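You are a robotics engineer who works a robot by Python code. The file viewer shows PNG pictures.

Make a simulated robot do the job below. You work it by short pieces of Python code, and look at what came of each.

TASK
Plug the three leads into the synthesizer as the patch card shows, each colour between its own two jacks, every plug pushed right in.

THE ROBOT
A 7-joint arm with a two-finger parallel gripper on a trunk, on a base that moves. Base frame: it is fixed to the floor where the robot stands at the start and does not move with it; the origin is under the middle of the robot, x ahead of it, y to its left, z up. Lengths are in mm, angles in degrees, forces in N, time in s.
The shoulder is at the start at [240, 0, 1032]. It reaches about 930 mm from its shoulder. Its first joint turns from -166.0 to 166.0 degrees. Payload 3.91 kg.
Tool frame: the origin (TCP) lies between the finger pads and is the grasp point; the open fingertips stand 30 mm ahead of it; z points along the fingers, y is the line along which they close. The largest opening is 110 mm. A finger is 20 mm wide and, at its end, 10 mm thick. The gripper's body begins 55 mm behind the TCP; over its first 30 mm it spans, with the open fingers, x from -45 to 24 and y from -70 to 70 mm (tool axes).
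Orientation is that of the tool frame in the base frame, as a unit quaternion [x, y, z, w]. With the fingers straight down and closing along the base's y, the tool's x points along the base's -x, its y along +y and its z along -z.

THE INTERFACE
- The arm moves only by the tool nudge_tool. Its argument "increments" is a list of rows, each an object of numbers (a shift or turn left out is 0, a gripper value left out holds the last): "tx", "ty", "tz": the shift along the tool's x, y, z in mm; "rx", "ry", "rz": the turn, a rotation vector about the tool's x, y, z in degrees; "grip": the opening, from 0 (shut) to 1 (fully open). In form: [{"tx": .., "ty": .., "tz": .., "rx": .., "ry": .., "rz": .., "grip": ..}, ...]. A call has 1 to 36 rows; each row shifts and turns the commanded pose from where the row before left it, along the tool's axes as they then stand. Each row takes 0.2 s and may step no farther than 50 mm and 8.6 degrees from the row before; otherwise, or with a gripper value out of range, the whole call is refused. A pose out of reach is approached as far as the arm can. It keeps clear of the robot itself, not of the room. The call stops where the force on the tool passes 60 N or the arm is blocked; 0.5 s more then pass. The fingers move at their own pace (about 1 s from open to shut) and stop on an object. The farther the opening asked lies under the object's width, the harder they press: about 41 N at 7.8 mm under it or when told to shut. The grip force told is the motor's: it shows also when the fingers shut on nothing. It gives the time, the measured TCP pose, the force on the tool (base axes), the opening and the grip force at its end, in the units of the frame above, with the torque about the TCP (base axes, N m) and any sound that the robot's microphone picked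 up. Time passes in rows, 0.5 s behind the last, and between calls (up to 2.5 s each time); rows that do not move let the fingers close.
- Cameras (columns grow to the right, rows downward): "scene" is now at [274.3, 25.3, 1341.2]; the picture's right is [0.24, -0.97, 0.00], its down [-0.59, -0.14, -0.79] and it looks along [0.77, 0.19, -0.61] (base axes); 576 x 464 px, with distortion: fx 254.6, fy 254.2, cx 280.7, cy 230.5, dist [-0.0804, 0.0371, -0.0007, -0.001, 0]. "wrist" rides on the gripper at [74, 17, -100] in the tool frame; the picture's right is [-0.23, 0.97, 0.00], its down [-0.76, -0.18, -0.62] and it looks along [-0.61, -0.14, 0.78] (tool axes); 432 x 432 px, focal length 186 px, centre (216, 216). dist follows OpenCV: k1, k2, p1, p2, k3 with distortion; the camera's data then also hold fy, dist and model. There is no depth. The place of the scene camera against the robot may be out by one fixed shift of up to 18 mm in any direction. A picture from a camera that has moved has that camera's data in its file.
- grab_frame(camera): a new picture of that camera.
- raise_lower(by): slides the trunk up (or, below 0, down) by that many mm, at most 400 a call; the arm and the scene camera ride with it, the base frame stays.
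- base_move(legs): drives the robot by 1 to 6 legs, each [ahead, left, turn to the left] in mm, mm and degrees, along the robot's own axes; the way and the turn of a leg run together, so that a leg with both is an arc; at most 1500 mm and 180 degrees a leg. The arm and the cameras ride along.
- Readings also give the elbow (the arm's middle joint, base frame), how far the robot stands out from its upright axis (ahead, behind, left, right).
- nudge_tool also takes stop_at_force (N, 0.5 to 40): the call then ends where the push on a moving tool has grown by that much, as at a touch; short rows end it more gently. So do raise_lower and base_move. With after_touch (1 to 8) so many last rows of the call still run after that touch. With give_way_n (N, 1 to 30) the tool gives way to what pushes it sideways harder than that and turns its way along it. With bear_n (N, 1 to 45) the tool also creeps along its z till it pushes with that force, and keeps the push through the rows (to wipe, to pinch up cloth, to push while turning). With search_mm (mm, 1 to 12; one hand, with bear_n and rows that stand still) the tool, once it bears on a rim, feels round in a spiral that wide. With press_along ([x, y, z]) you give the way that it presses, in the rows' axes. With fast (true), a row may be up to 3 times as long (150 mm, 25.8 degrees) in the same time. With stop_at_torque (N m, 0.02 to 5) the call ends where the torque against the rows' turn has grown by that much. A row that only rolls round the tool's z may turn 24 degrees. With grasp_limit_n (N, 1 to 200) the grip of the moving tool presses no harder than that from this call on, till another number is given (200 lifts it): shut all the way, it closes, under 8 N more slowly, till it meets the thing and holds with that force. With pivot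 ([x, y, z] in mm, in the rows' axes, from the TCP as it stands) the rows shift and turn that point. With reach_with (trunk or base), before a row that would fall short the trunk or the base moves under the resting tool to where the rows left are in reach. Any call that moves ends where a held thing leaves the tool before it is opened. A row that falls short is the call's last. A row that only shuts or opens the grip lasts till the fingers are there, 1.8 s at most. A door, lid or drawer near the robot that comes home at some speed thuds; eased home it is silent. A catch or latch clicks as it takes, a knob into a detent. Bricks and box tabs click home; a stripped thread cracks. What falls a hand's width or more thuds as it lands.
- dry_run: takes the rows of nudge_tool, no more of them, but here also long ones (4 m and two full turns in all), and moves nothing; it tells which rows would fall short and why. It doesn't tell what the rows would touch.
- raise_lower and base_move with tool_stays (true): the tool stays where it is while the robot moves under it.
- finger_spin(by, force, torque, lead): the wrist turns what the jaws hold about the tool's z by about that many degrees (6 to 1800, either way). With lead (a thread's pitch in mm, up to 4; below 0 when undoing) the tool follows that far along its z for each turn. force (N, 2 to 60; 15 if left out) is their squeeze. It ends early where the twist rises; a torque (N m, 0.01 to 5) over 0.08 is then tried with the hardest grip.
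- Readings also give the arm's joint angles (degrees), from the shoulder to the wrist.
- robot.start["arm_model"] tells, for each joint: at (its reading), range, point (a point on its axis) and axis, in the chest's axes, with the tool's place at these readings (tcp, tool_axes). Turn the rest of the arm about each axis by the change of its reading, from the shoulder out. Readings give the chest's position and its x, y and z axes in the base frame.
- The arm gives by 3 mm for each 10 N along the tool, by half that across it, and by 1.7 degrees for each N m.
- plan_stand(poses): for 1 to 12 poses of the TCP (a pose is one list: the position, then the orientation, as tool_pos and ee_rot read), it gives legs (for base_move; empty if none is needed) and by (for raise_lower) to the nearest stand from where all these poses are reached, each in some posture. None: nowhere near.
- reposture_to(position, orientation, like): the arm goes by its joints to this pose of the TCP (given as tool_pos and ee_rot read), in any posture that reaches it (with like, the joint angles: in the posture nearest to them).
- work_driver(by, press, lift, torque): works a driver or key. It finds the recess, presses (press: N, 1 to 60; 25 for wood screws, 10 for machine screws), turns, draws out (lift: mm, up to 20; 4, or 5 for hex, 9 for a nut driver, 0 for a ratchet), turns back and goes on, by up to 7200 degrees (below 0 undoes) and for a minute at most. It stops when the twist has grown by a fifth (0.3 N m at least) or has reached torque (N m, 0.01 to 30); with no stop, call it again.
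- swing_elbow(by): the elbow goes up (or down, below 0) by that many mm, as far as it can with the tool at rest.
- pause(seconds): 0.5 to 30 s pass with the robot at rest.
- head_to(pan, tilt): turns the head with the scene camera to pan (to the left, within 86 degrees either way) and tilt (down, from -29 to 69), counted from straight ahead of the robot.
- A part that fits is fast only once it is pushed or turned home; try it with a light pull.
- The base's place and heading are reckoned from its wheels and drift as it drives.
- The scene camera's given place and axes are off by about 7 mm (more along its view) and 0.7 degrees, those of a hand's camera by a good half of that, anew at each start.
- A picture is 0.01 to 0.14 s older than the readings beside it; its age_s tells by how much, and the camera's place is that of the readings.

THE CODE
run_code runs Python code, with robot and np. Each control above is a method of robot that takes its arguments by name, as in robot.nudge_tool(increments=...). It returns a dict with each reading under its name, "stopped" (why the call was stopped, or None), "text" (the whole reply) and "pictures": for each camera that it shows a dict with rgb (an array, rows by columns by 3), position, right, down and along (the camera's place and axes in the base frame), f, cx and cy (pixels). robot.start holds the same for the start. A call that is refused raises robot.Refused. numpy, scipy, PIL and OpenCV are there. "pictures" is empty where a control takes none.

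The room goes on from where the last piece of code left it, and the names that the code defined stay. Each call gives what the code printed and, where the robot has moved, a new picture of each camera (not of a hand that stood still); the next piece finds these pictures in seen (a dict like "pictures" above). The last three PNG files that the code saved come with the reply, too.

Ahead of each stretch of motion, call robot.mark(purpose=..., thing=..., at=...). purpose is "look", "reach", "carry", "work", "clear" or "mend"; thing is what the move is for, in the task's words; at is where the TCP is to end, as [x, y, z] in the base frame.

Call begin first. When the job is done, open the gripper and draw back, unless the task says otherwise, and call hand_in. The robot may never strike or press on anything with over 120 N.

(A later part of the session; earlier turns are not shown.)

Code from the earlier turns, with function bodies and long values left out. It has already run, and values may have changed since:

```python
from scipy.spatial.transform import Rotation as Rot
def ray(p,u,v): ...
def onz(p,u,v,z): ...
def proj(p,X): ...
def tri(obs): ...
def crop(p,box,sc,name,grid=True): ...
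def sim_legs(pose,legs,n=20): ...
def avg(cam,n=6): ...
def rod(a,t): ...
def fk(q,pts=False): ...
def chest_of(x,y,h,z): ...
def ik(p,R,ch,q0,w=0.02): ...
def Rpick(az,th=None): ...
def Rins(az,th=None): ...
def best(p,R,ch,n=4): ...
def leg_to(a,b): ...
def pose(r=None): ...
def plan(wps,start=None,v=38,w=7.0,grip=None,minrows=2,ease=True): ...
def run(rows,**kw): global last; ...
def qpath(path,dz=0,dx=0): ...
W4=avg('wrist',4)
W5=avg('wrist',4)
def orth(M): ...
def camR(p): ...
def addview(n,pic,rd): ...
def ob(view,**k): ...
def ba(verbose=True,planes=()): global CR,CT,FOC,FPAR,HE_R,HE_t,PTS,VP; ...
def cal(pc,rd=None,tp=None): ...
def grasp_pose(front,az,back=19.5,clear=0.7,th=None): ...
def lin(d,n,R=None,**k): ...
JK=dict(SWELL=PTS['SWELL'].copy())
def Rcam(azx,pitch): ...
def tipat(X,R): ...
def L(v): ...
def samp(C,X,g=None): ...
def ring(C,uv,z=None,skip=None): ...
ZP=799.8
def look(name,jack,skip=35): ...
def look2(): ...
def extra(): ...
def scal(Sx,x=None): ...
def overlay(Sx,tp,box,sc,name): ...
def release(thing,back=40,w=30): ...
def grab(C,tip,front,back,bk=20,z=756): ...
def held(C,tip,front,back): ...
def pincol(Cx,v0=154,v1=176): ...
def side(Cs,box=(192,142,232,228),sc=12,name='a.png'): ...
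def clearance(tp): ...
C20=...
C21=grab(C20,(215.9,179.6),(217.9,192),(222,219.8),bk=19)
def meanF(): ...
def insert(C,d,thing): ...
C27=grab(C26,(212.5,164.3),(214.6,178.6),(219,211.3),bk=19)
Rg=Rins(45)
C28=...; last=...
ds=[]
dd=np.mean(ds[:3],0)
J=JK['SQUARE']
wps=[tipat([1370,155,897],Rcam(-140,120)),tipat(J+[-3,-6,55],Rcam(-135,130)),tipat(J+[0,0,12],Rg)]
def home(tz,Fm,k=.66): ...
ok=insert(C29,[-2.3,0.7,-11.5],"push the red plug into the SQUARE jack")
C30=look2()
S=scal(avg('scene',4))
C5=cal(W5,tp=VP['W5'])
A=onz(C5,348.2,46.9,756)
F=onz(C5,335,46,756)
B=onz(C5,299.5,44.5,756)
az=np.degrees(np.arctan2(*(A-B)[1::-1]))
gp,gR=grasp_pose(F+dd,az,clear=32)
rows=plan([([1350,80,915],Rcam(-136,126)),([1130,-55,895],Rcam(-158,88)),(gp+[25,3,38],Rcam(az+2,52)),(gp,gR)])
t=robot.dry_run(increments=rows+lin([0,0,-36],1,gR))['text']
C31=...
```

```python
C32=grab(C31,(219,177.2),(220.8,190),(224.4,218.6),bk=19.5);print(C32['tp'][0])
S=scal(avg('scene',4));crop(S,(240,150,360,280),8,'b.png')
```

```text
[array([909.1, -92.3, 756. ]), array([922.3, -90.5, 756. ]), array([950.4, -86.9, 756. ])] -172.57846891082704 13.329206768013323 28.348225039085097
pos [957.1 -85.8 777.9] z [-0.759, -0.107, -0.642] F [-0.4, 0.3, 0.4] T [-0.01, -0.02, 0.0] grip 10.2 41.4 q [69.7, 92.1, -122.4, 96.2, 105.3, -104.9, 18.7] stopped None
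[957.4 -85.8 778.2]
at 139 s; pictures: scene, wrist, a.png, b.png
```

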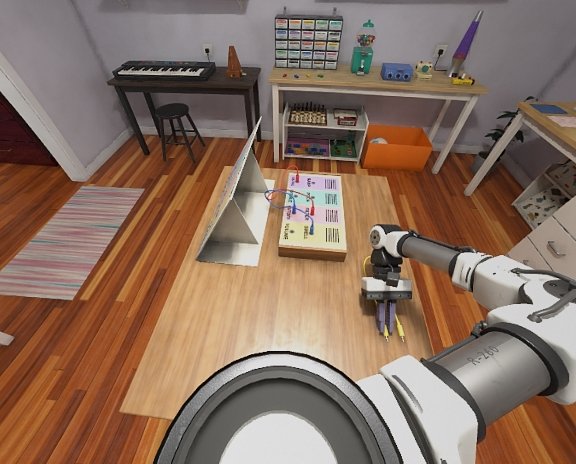

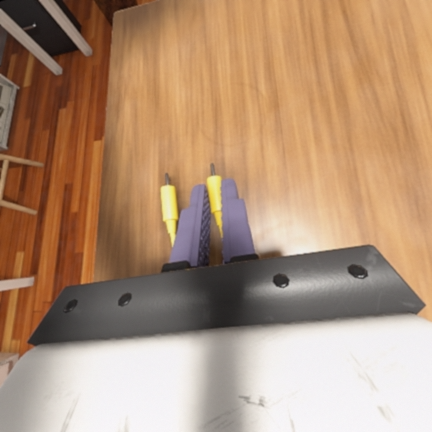

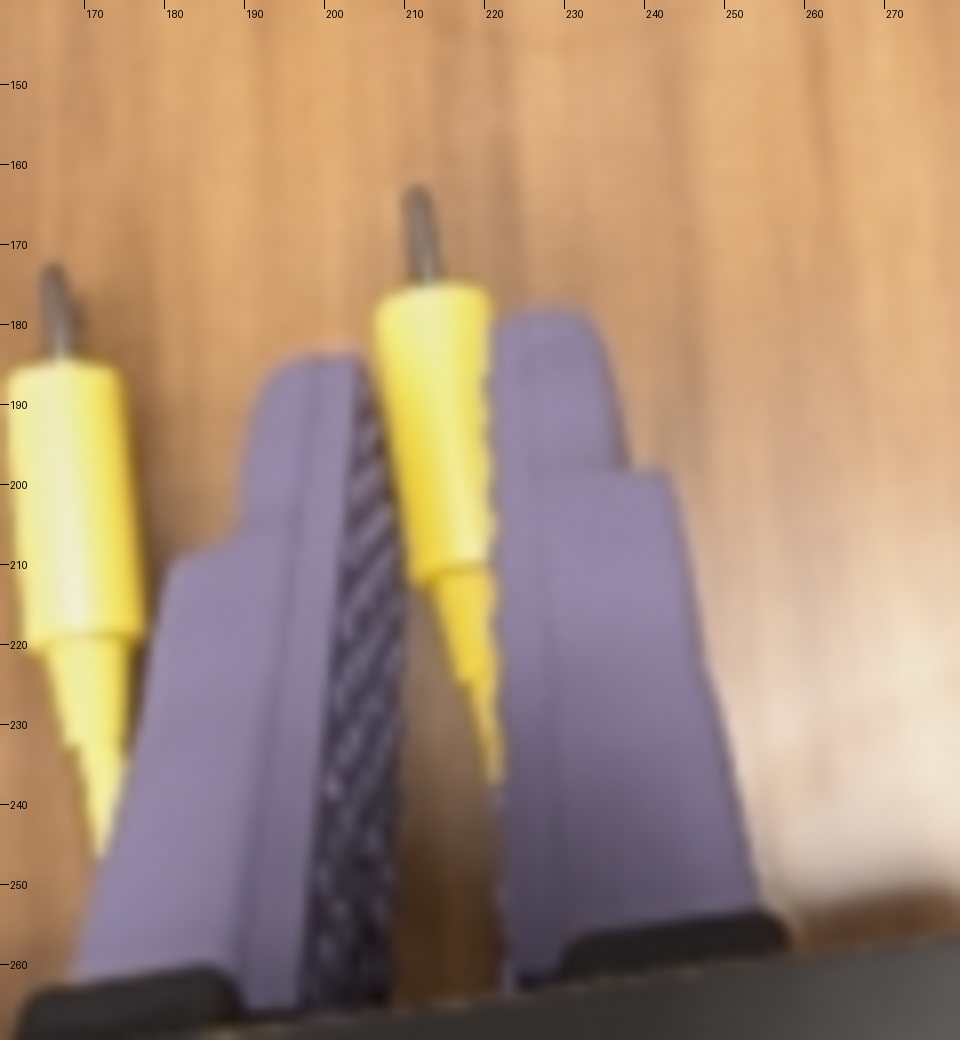

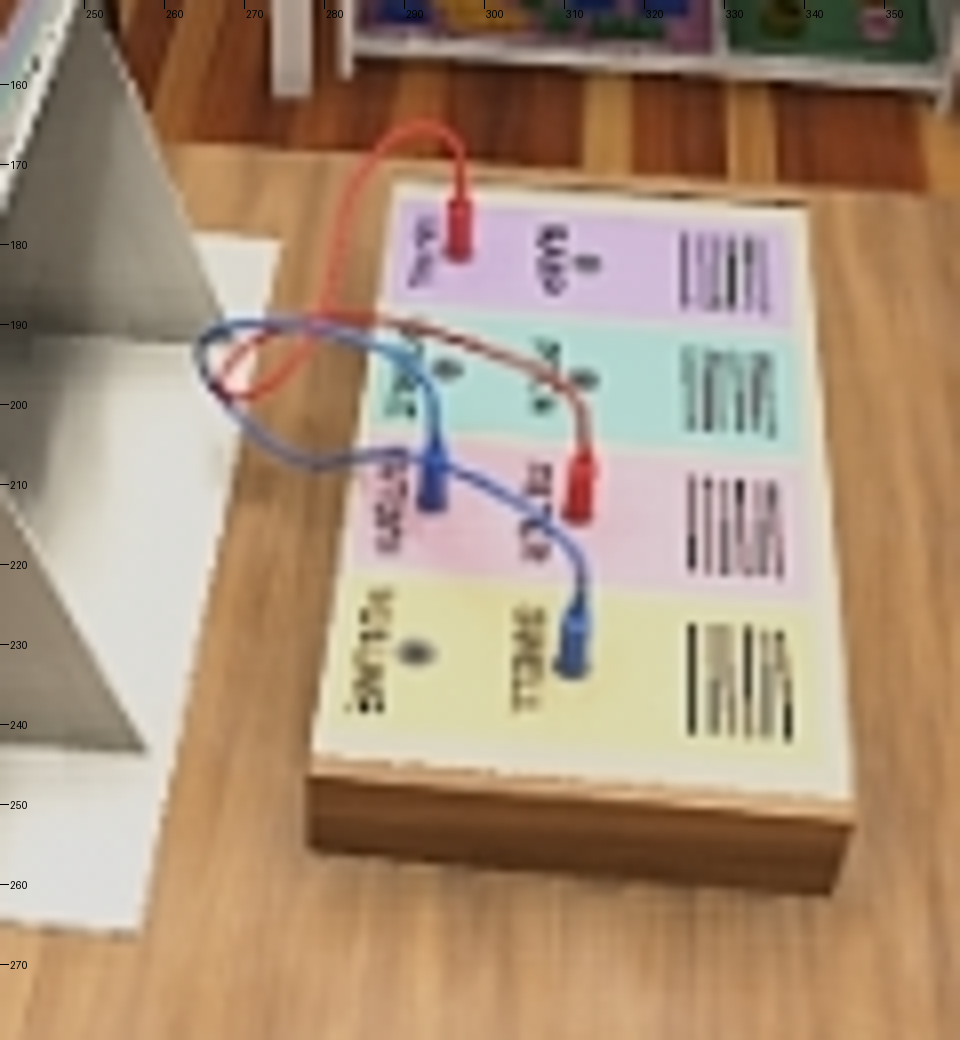

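```python
TIP,AXP=held(C32,(211.4,162.3),(213.4,177.2),(217.6,211.2))
JK['WOBBLE']=np.array([1361.2,183.4,ZP]);JK['PITCH']=np.array([1363.0,123.2,ZP])
Rg=Rins(78);J=JK['WOBBLE']
wps=[tipat([926,-90,798],Rcam(-171,50)),tipat([1130,-72,830],Rcam(-160,92)),tipat([1315,-10,840],Rcam(-125,122)),tipat([1366,100,840],Rcam(-104,128)),tipat(J+[1,-8,32],Rcam(-102,130)),tipat(J+[0,0,11],Rg)]
rows=plan(wps,v=30);print(len(rows));qpath(plan.path);print([np.round(p+R@TIP).tolist() for p,R in plan.path]);print([np.round(p+R@HE_t).tolist() for p,R in plan.path])
t=robot.dry_run(increments=rows+lin([0,0,-33],1,Rg))['text'];print(t)
if t.startswith('every row'):
    robot.mark(purpose="carry",thing="the yellow lead's first plug to the WOBBLE jack",at=L(tipat(J,Rg)[0]))
    run(rows)
    C,c,tip=look('C33','WOBBLE');side([C32,C33]);pincol(C32);pincol(C33)
    S=scal(avg('scene',4));crop(S,(250,140,430,310),6,'b.png')
```

```text
held 757.3 [array([15.6,  0.4, 51. ]), array([ 7.2,  0.2, 40.9]), array([-11. ,  -0.4,  19.3])] [0.643, 0.021, 0.766]
23
0 [  70.    96.4 -122.8   99.2  107.5 -101.3   18.3] 0.0 [ 829.3 -182.6 1131.1]
3 [  76.2  102.8 -112.2  106.5  105.5  -92.4   15.2] 0.0 [ 795.1 -192.3 1176.6]
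6 [  76.1   99.5 -102.6  102.    99.   -84.     9.1] 0.0 [ 798.1 -193.7 1161.8]
9 [ 73.5  93.2 -96.2  94.2  95.  -75.3  -4.4] 0.0 [ 815.1 -189.9 1126.4]
12 [ 66.4  86.1 -89.9  79.8  98.4 -70.9 -28.7] 0.0 [ 853.8 -168.3 1086.1]
15 [ 56.2  80.7 -82.8  63.  104.8 -71.5 -53.9] 0.0 [ 902.8 -127.1 1056.6]
18 [ 39.8  80.  -78.   44.  110.2 -78.2 -72.5] 0.0 [ 967.3  -48.6 1055.2]
21 [ 36.9  77.2 -77.9  50.4 109.2 -73.8 -68.1] 0.0 [ 973.9  -30.9 1037.9]
22 [ 36.4  75.9 -78.2  50.1 108.5 -72.8 -68.7] 0.0 [ 973.7  -27.5 1029.6]
[[912.0, -92.0, 771.0], [923.0, -90.0, 795.0], [940.0, -89.0, 805.0], [967.0, -87.0, 812.0], [1000.0, -85.0, 819.0], [1037.0, -82.0, 823.0], [1075.0, -79.0, 827.0], [1111.0, -75.0, 829.0], [1143.0, -70.0, 831.0], [1173.0, -64.0, 832.0], [1204.0, -57.0, 834.0], [1234.0, -48.0, 836.0], [1262.0, -38.0, 837.0], [1288.0, -27.0, 839.0], [1310.0, -14.0, 840.0], [1328.0, 4.0, 840.0], [1346.0, 30.0, 840.0], [1360.0, 62.0, 840.0], [1366.0, 94.0, 840.0], [1365.0, 126.0, 839.0], [1364.0, 159.0, 836.0], [1362.0, 179.0, 827.0], [1361.0, 183.0, 811.0]]
[[976.0, -65.0, 914.0], [972.0, -65.0, 944.0], [972.0, -67.0, 959.0], [980.0, -69.0, 970.0], [995.0, -71.0, 977.0], [1014.0, -73.0, 980.0], [1035.0, -75.0, 981.0], [1054.0, -77.0, 977.0], [1073.0, -81.0, 973.0], [1096.0, -88.0, 969.0], [1121.0, -95.0, 964.0], [1147.0, -100.0, 958.0], [1173.0, -104.0, 951.0], [1198.0, -105.0, 943.0], [1222.0, -105.0, 935.0], [1247.0, -98.0, 930.0], [1273.0, -81.0, 927.0], [1297.0, -58.0, 923.0], [1314.0, -33.0, 920.0], [1316.0, -4.0, 916.0], [1316.0, 27.0, 911.0], [1316.0, 46.0, 901.0], [1315.0, 51.0, 885.0]]
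every row is in reach
pos [1359.4  159.8  859. ] z [0.135, 0.631, -0.764] F [-0.5, 0.4, 0.1] T [0.02, 0.01, -0.01] grip 10.2 41.0 q [36.4, 77.1, -80.5, 49.2, 111.2, -71.9, -69.5] stopped None
jack [1361.5  184.1  799.8] [213.1 152.6] 7.33 known [1361.2  183.4  799.8] tip [1362.9  180.1  810.1] d [ -1.4   3.9 -10.3] d(known) [ -1.7   3.3 -10.3] axis [-0.02, 0.006, -1.0] tip px [[211.4 162.3]]
154:210.6/1 155:210.55/3 156:210.6/6 157:210.84/6 158:210.85/10 159:210.6/10 160:210.62/15 161:210.04/12 162:211.3/8 163:211.64/75 164:211.61/120 165:211.62/110 166:211.65/89 167:211.74/67 168:212.09/132 169:212.15/129 170:212.15/127 171:212.11/118 172:212.02/93 173:211.81/59 174:212.07/146 175:211.38/84
154:206.34/109 155:207.22/144 156:207.89/114 157:208.92/100 158:208.59/12 159:205.0/0 160:205.0/0 161:205.0/0 162:206.0/0 163:209.41/55 164:211.04/220 165:211.22/275 166:211.27/250 167:211.41/182 168:212.11/263 169:212.19/302 170:212.24/316 171:212.3/314 172:212.36/313 173:212.32/313 174:212.6/315 175:212.79/211
at 144 s; pictures: scene, wrist, a.png, b.png
```

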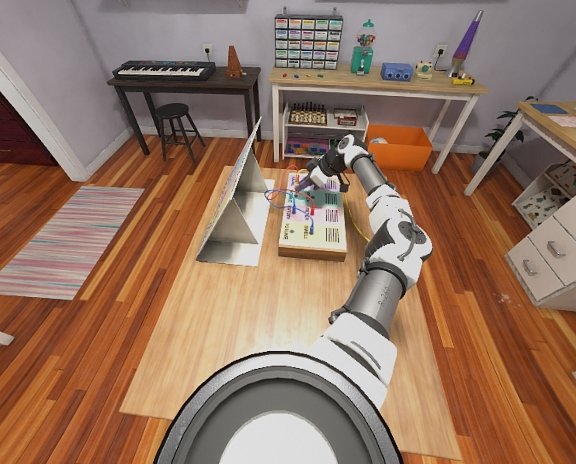

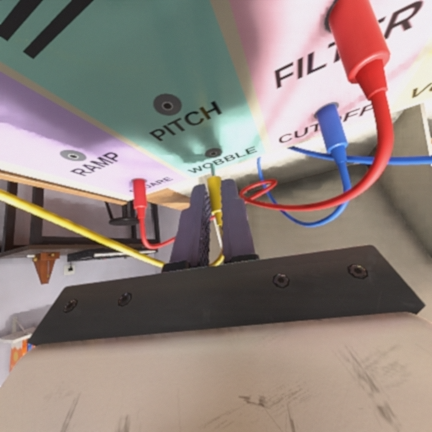

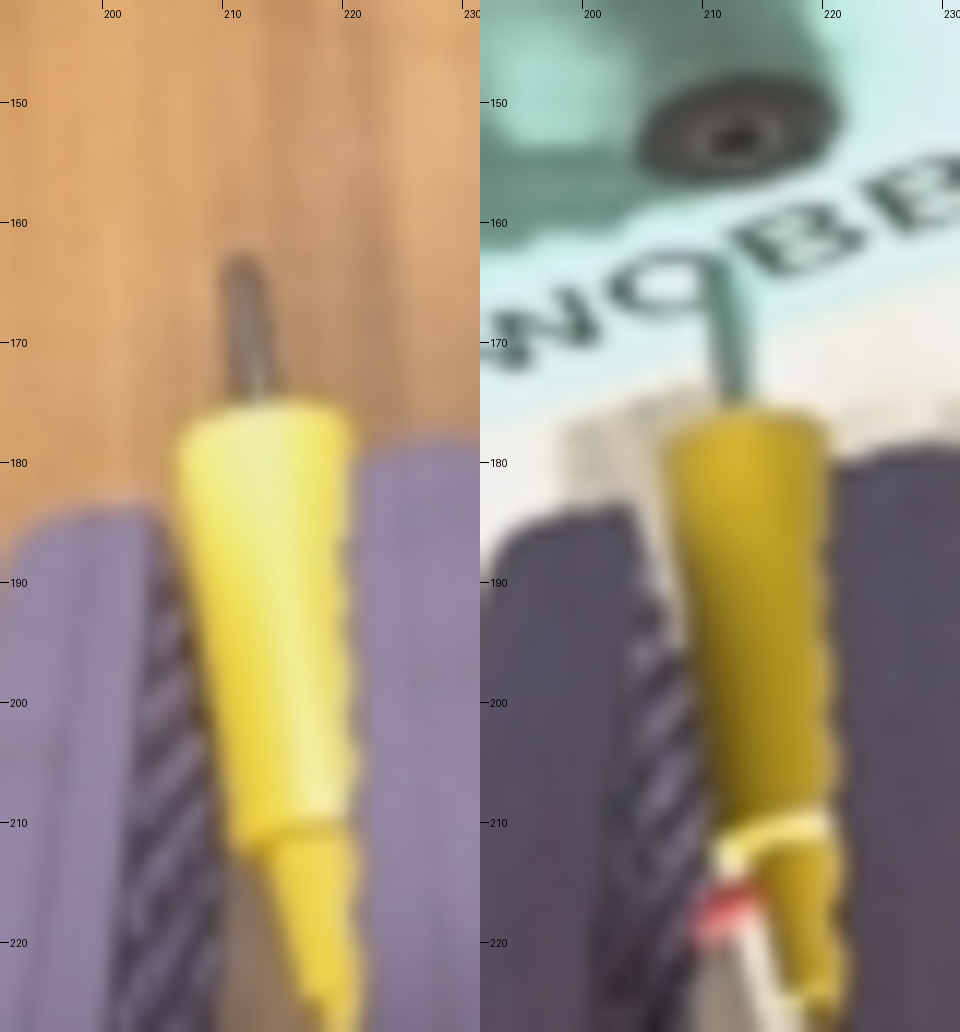

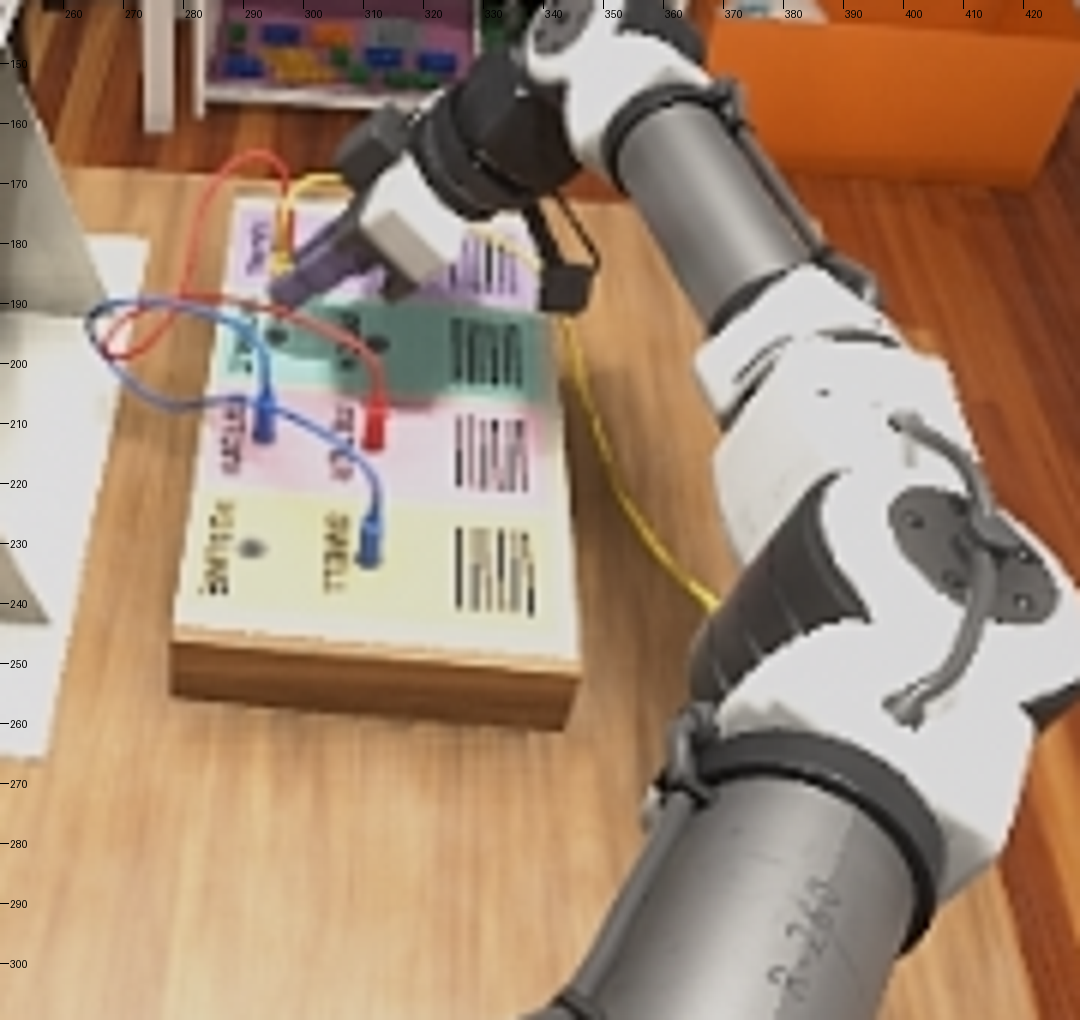

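```python
ok=insert(C33,[-1.3,3.4,-10.3],"push the yellow plug into the WOBBLE jack");print(ok)
C34=look2();side([C33,C34])
S=scal(avg('scene',4));crop(S,(250,140,430,310),6,'b.png')
```

```text
pos [1356.7  162.1  847.3] z [0.139, 0.632, -0.762] F [-0.9, -0.3, 1.9] T [-0.05, 0.02, 0.03] grip 10.2 41.1 q [36.5, 75.8, -80.2, 49.5, 110.2, -71.1, -69.8] stopped stopped in row 11: the force on the tool changed by as much as was asked; the commanded pose now lies on the row's line, as far along as the tool got
["stopped in row 11: the force on the tool changed by as much as was asked; the commanded pose now lies on the row's line, as far along as the tool got"]
tip z 798.323135641888
False
tip [1360.4  183.   799. ] axis [-0.019, 0.008, -1.0]
at 146 s; pictures: scene, wrist, a.png, b.png
```

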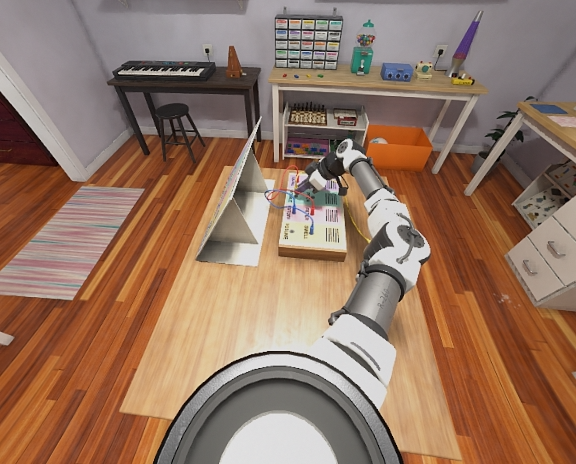

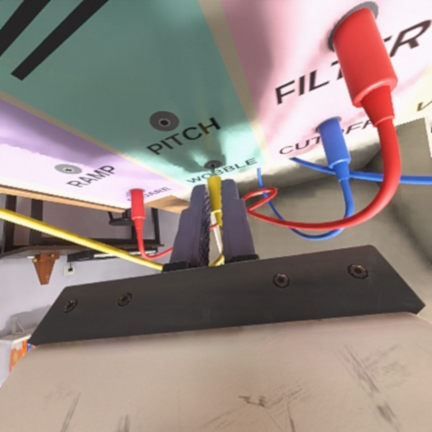

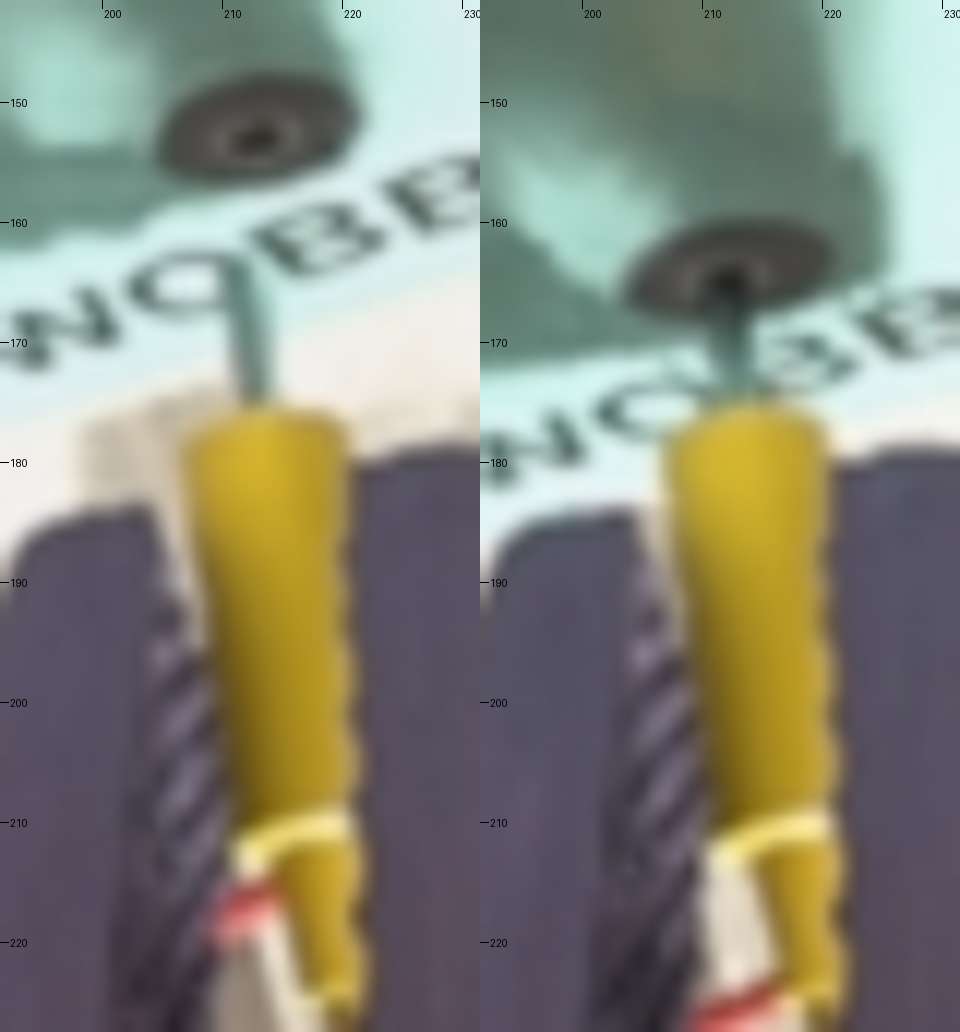

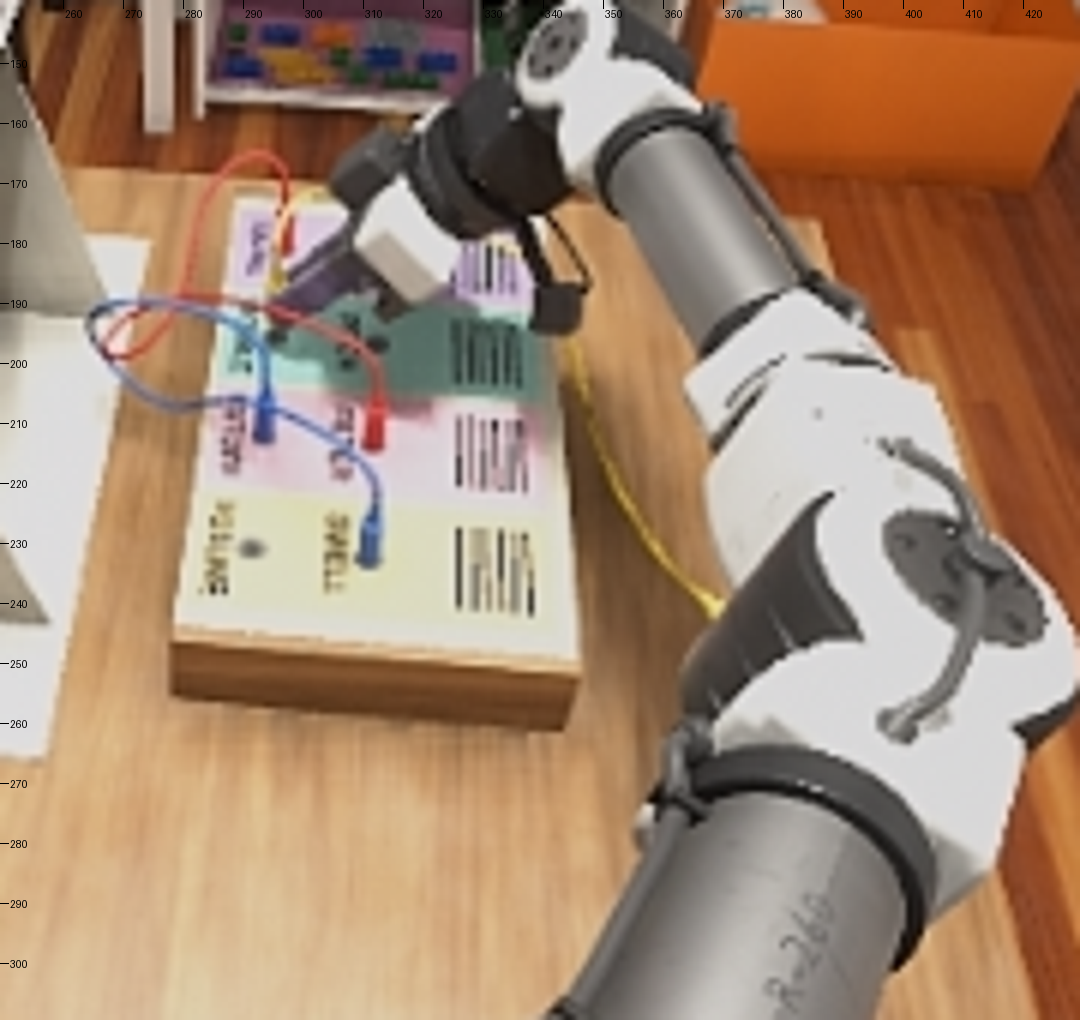

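```python
rr=robot.pause(seconds=1.0);print(rr['text'])
C,c,tip=look('C35','WOBBLE',skip=45)
for n in ('PITCH','RAMP'): print(n,ring(C35,proj(C35,JK[n])[0])[0],ring(C33,proj(C33,JK[n])[0])[0],JK[n])
W=avg('wrist',12);W['rgb']=(255*(W['rgb']/255.)**.55).astype(np.uint8);crop(W,(198,153,228,180),30,'a.png')
```

```text
time: 147.5
tool_pos: [1356.7, 162.1, 847.3]
ee_rot: [-0.589, 0.731, 0.216, 0.269]
wrist_force: [-0.7, -1.7, 0.7]
mean force: [-0.76, -1.5, 1.35]
wrist_torque: [-0.08, 0.01, 0.0]
grip_width: 10.2
gripper_force: 41.3
joint angles: [36.5, 75.8, -80.2, 49.5, 110.2, -71.1, -69.8]
elbow: [976.0, -28.1, 1028.0]
trunk travel left (down, up): [-624.0, 58.0]
robot x, y, heading: [424.4, 126.4, 2.9]
stands out: [985.0, 340.0, 340.0, 340.0]
chest position: [562.0, 132.2, 1109.7]
chest axes: [[0.9987, 0.0513, 0.0002], [-0.0513, 0.9987, 0.0001], [-0.0002, -0.0001, 1.0]]
head pan, tilt: [5.1, 47.9]
jack [1360.7  185.2  799.8] [212.3 164.4] 7.3 known [1361.2  183.4  799.8] tip [1360.4  183.   799. ] d [0.3 2.3 0.8] d(known) [0.8 0.4 0.8] axis [-0.019, 0.008, -1.0] tip px [[211.4 162.3]]
PITCH [1362.9  124.4  799.8] [1363.7  123.6  799.8] [1363.   123.2  799.8]
RAMP [1446.8  127.1  799.8] [1447.9  126.4  799.8] [1447.2  126.   799.8]
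at 147 s; pictures: scene, wrist, a.png
```

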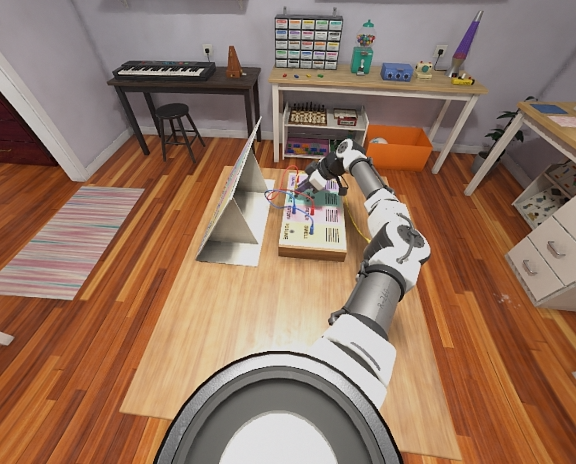

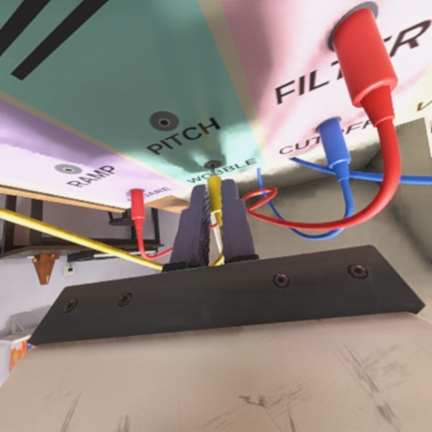

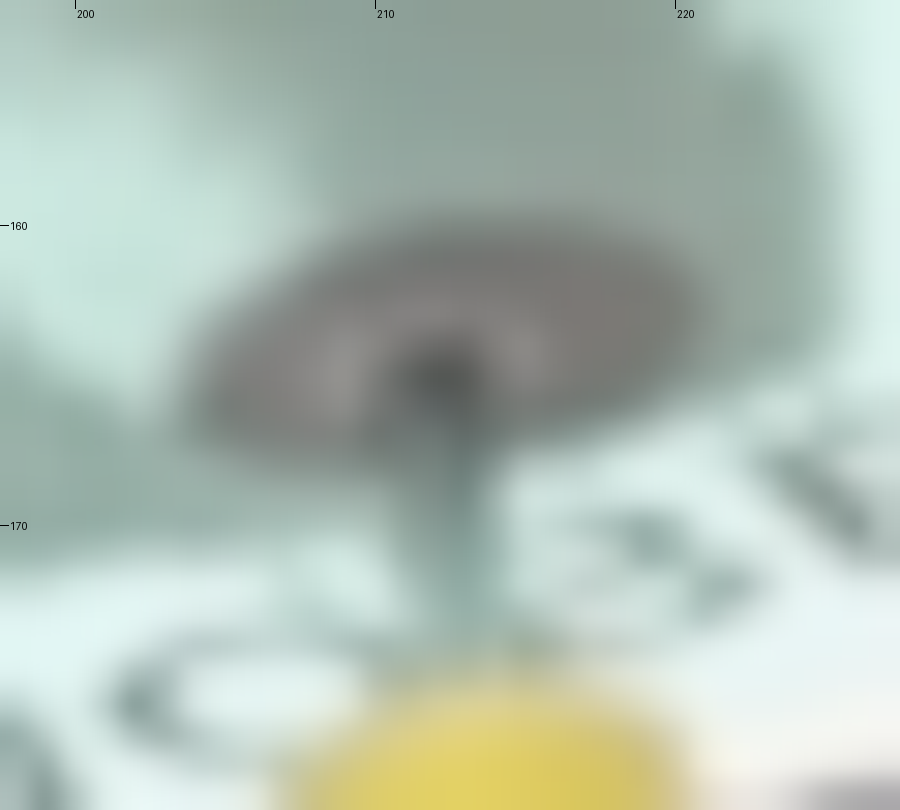

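```python
run(lin([-.25,-.6,-1],1)+lin([0,0,-8],7)+[{},{}],stop_at_force=12);extra()
p,R=pose();tz=(p+R@TIP)[2];print(tz)
if not last['stopped'] and tz<795.5: print(home(tz,meanF()))
C36=look2();side([C35,C36])
```

```text
pos [1356.4  162.3  841.9] z [0.135, 0.629, -0.766] F [-2.2, -2.7, 5.7] T [0.02, 0.11, 0.04] grip 10.2 41.3 q [36.0, 75.3, -80.1, 48.5, 109.9, -71.3, -70.4] stopped None
['mean force: [-2.67, -2.42, 4.89]']
792.7980558545488
pos [1356.6  162.3  835.8] z [0.136, 0.636, -0.759] F [-3.8, -3.2, 13.8] T [0.19, 0.05, 0.05] grip 10.2 40.7 q [35.7, 74.5, -79.6, 47.7, 109.8, -71.1, -71.4] stopped None
['mean force: [-3.82, -3.45, 13.64]', 'heard: snap']
pos [1356.5  163.   835.7] z [0.132, 0.626, -0.768] F [-2.4, -3.0, -2.4] T [-0.15, 0.05, 0.04] grip 10.2 41.3 q [35.8, 74.8, -79.8, 48.4, 109.1, -71.3, -70.4] stopped None
['mean force: [-2.42, -3.07, -2.3]']
True
tip [1360.6  182.5  786.4] axis [-0.024, 0.0, -1.0]
at 153 s; pictures: scene, wrist, a.png
```

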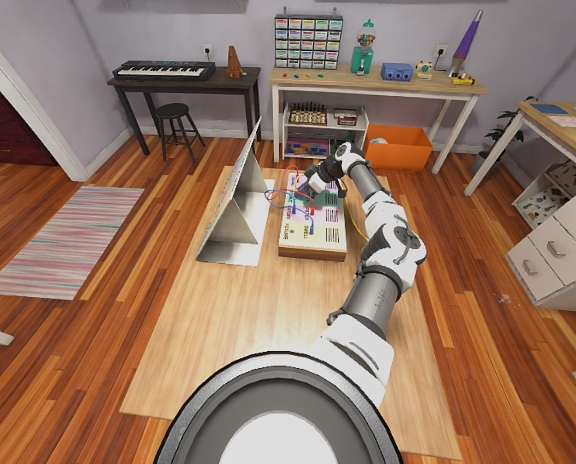

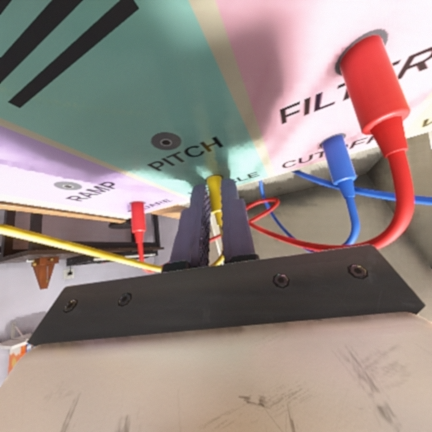

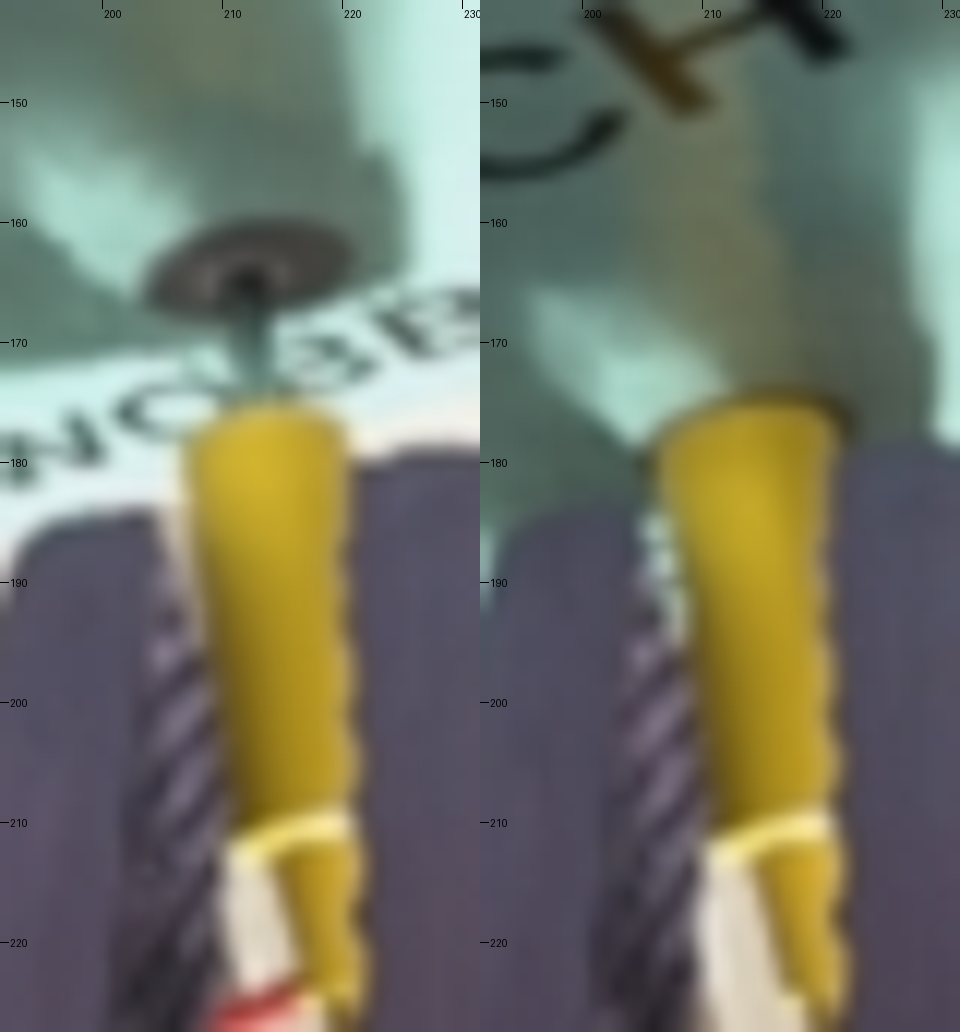

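```python
B=onz(S,366.5,239.3,756);B2=onz(S,360,233.5,753);print(B,B2,np.degrees(np.arctan2(*(B-B2)[1::-1])))
release("the yellow plug in WOBBLE",back=55)
crop(avg('wrist',3),(60,90,330,280),4,'c.png')
rows=plan([([1325,70,925],Rcam(-108,120)),([1205,-70,890],Rcam(-128,84))],v=32);qpath(plan.path)
t=robot.dry_run(increments=rows)['text'];print(t)
if t.startswith('every row'):
    robot.mark(purpose="reach",thing="the yellow lead's second plug",at=L([B[0],B[1],778]))
    run(rows)
    C37=cal(avg('wrist',4),last);crop(C37,(130,110,300,280),6,'a.png')
    S=scal(avg('scene',4));crop(S,(250,140,430,310),6,'b.png')
```

```text
[1233.2  -66.1  756. ] [1258.4  -47.2  753. ] -143.12257528085482
pos [1349.1  128.9  881.3] z [0.135, 0.626, -0.768] F [0.4, 0.4, 0.1] T [-0.02, 0.02, 0.0] grip 30.6 0.0 q [40.2, 77.2, -77.5, 52.2, 109.1, -75.5, -68.7] stopped None
0 [ 41.5  78.7 -77.9  53.5 108.2 -76.3 -66.6] 0.0 [ 958.7  -55.6 1046.9]
3 [ 49.8  85.5 -82.7  64.  103.2 -80.  -53.6] 0.0 [ 931.  -100.1 1086.2]
6 [ 56.6  91.5 -90.5  73.2  98.  -84.8 -40.4] 0.0 [ 901.7 -130.7 1119.2]
9 [ 62.2  95.3 -98.5  81.8  93.4 -87.5 -30.1] 0.0 [ 873.2 -152.6 1137.8]
every row is in reach
pos [1205.8  -69.6  888.2] z [-0.066, -0.083, -0.994] F [0.4, -1.0, -0.3] T [0.01, -0.01, 0.01] grip 30.6 0.1 q [62.5, 95.0, -98.3, 82.4, 93.0, -87.6, -29.7] stopped None
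at 158 s; pictures: scene, wrist, c.png, a.png, b.png
```

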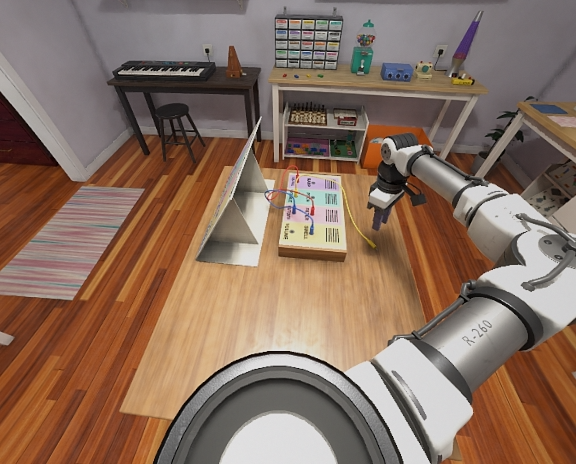

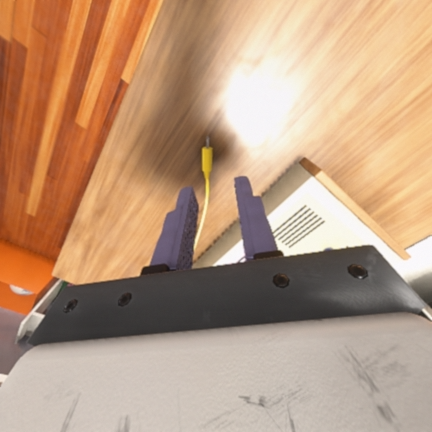

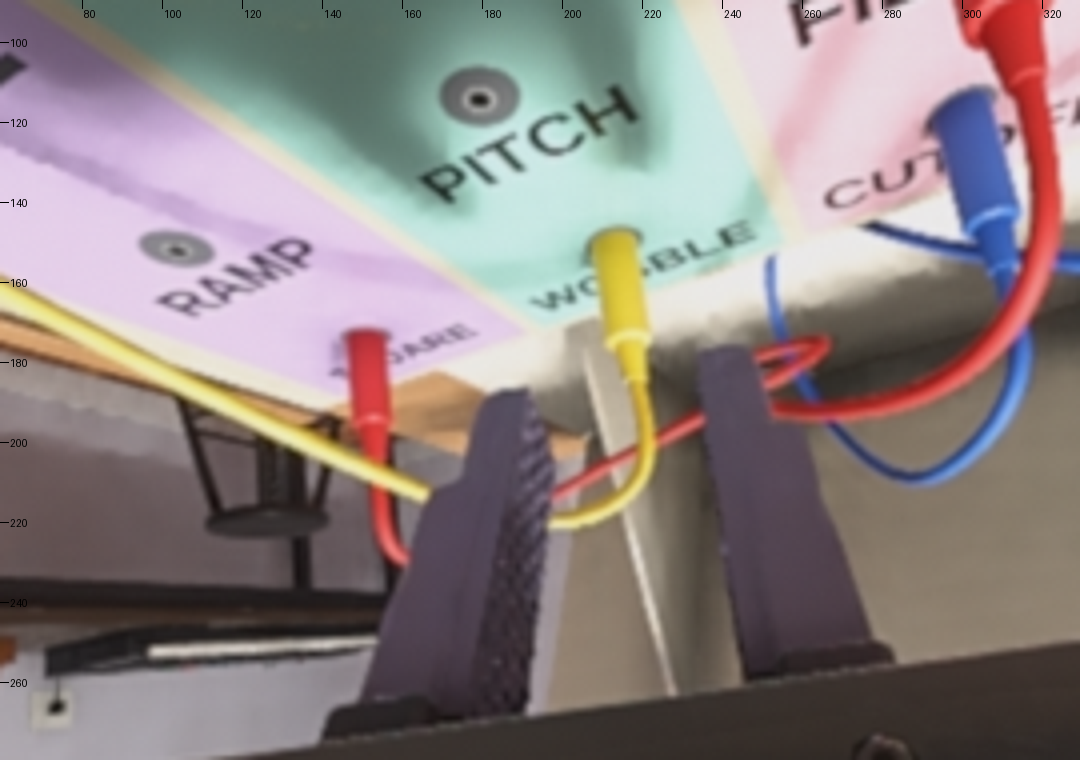

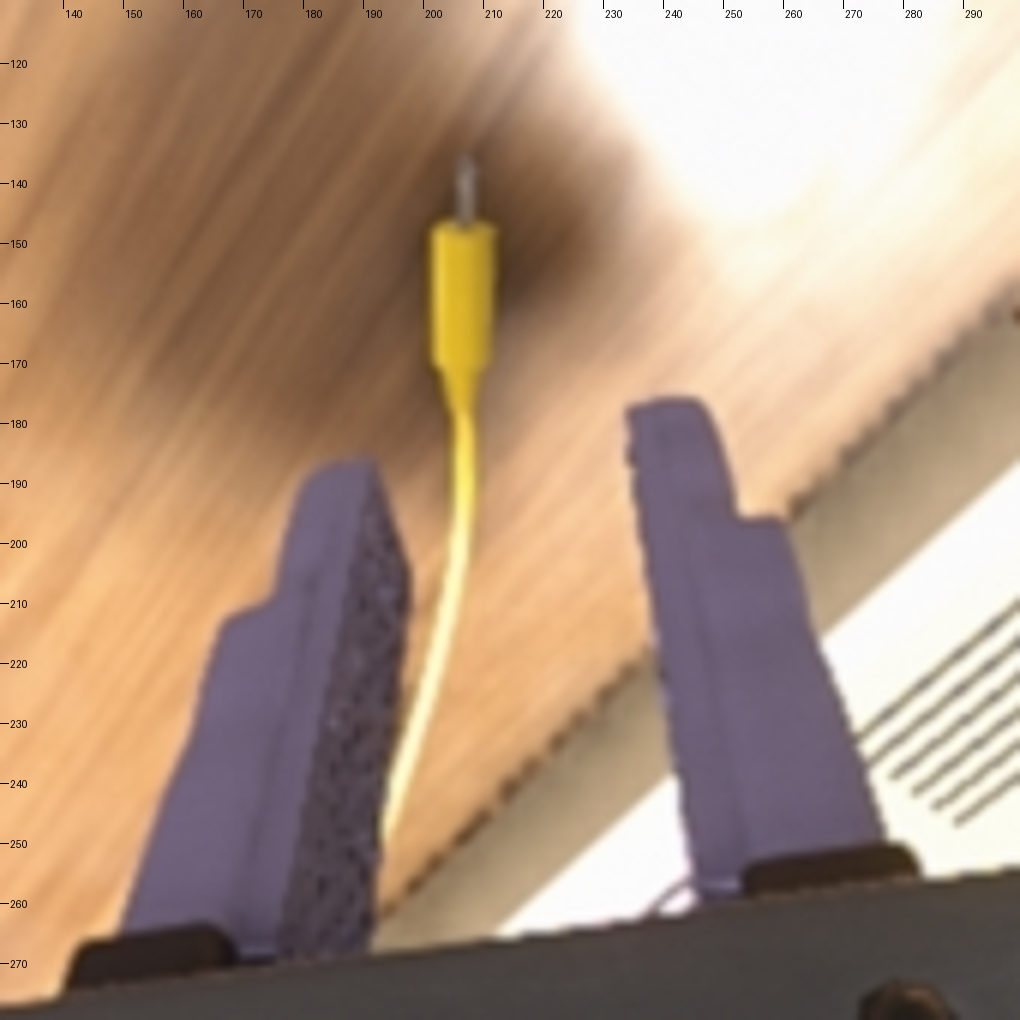

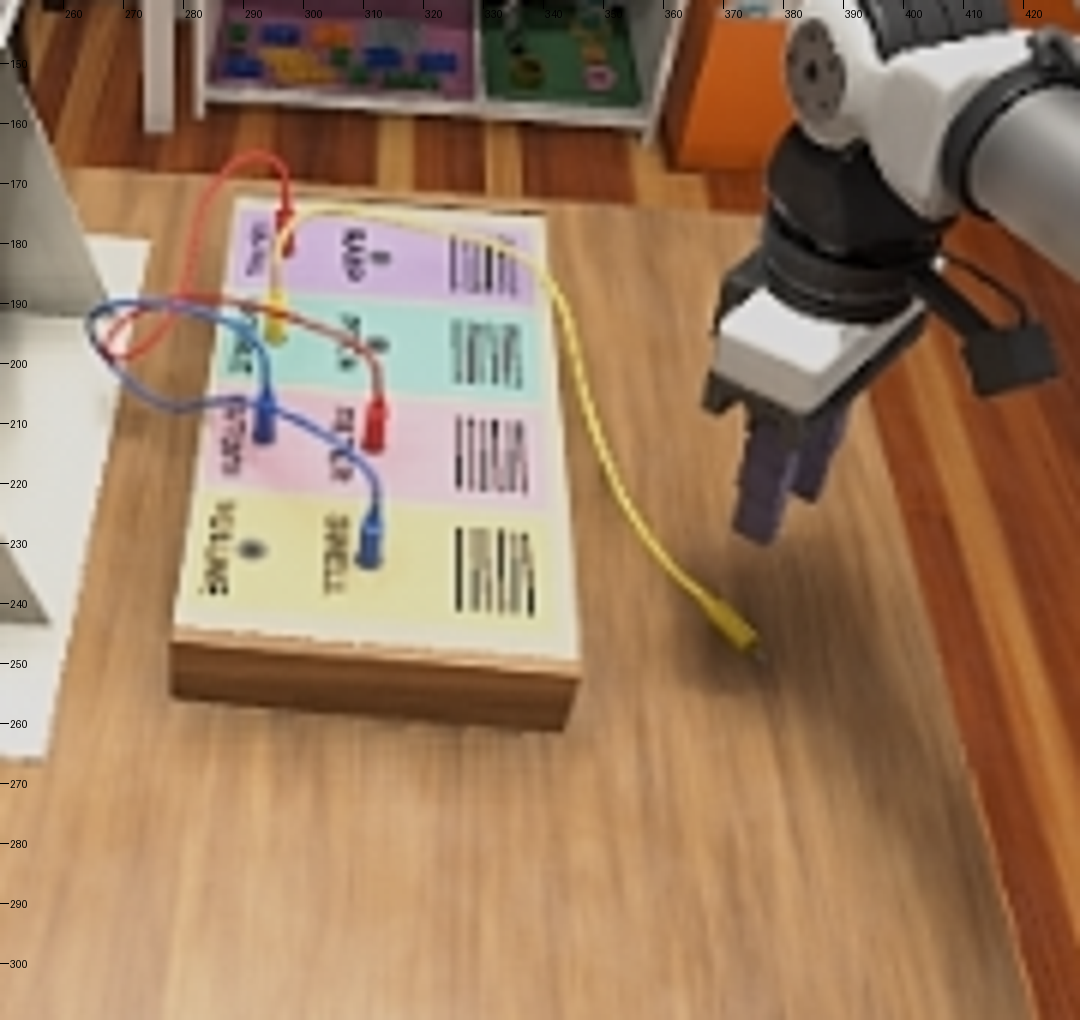

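```python
A=onz(C37,207.2,135.3,756);F=onz(C37,206.8,147.3,756);B=onz(C37,206.3,178,756);az=np.degrees(np.arctan2(*(A-B)[1::-1]));print(A,F,B,az,'wall',onz(C37,270,212,800),onz(C37,220,257.5,800),onz(C37,280,176,750))
TH=45
gp,gR=grasp_pose(F,az,clear=0);print(clearance((gp,gR))[:4])
q=np.array(last['joint angles'])
for dx,dy,dz in ((0,0,0),(40,0,0),(60,0,0),(60,-40,0),(80,0,0),(60,0,50)):
    ch=chest_of(424+dx,126+dy,2.9,1110+dz);print(dx,dy,dz,ik(gp,gR,ch,q,.005),ik(gp+[0,0,32],gR,ch,q,.005))
gp,gR=grasp_pose(F,az,clear=32)
rows=plan([(gp,gR)]);print(robot.dry_run(increments=rows+lin([0,0,-36],1,gR))['text'])
print(robot.plan_stand(poses=[L(gp-[0,0,33])+[float(x) for x in Rot.from_matrix(gR).as_quat()]])['text'])
crop(C31,(0,0,432,130),3,'a.png');crop(C20,(0,0,432,130),3,'b.png')
print(tri([(C20,195,62),(C21,194,47)]),tri([(C20,285,50),(C21,289,35)]),tri([(C20,195,62),(W4,383,107)]),tri([(C20,285,50),(W4,395,175)]))
```

```text
[1193.  -97.  756.] [1204.1  -89.   756. ] [1235.7  -65.3  756. ] -143.4103052129591 wall [1205.    11.4  800. ] [1302.4   15.   800. ] [1171.9   10.3  750. ]
[[1308.7  -79.8  799.8]
 [1331.4  -62.9  828.1]
 [1243.2    8.5  799.8]
 [1265.9   25.4  828.1]]
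0 0 0 (array([  22.2,   80. , -119.8,   20.7,   88.5, -107.2,  -36.2]), np.float64(0.039715973997031286)) (array([  25.6,   86. , -124.9,   30.4,   95.3, -108. ,  -32.5]), np.float64(0.024503001815592677))
40 0 0 (array([  34.1,   88.3, -126.1,   49.7,   97. , -104. ,  -21.4]), np.float64(0.014418662327527228)) (array([  35. ,   92.7, -127.4,   53.4,  100.3, -104.8,  -20.9]), np.float64(0.016168664489217506))
60 0 0 (array([  37.7,   90.4, -126.5,   57.9,   97.8, -102.9,  -17.3]), np.float64(0.012659460499737938)) (array([  38.4,   94.7, -127.4,   61.1,  101. , -103.6,  -17.1]), np.float64(0.014027639703098987))
60 -40 0 (array([  35. ,   91.2, -127. ,   60.3,  100.9, -103. ,  -13. ]), np.float64(0.013107069445518697)) (array([  35.6,   95.5, -127.7,   63.4,  104. , -103.8,  -12.8]), np.float64(0.01444177855293733))
80 0 0 (array([  40.9,   92.1, -126.7,   64.9,   98.2, -101.9,  -13.8]), np.float64(0.011281244950314498)) (array([  41.4,   96.4, -127.2,   67.8,  101.2, -102.7,  -13.8]), np.float64(0.012380569687718888))
60 0 50 (array([  36.1,   83.2, -124.4,   51.1,   92.3, -101.8,  -18.7]), np.float64(0.010606941877320147)) (array([  37.2,   87.9, -125.9,   55.7,   95.9, -102.5,  -17.7]), np.float64(0.01191590051500006))
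every row is in reach
legs: [[600.0, -600.0, 0.0]]
by: 0.0
(array([312.4,  -0.8, 490.1]), [array([ 0., -0.]), array([-0.,  0.])]) (array([225.6, 266.4, 436. ]), [array([-0.5,  0. ]), array([ 0.6, -0. ])]) (array([617.8,  70.3, 693.3]), [array([-21.6,  22. ]), array([26.1, 15.5])]) (array([671.1, 186.9, 750. ]), [array([-45.4,  22.6]), array([18.4, 30.1])])
at 158 s; pictures: scene, wrist, a.png, b.png
```

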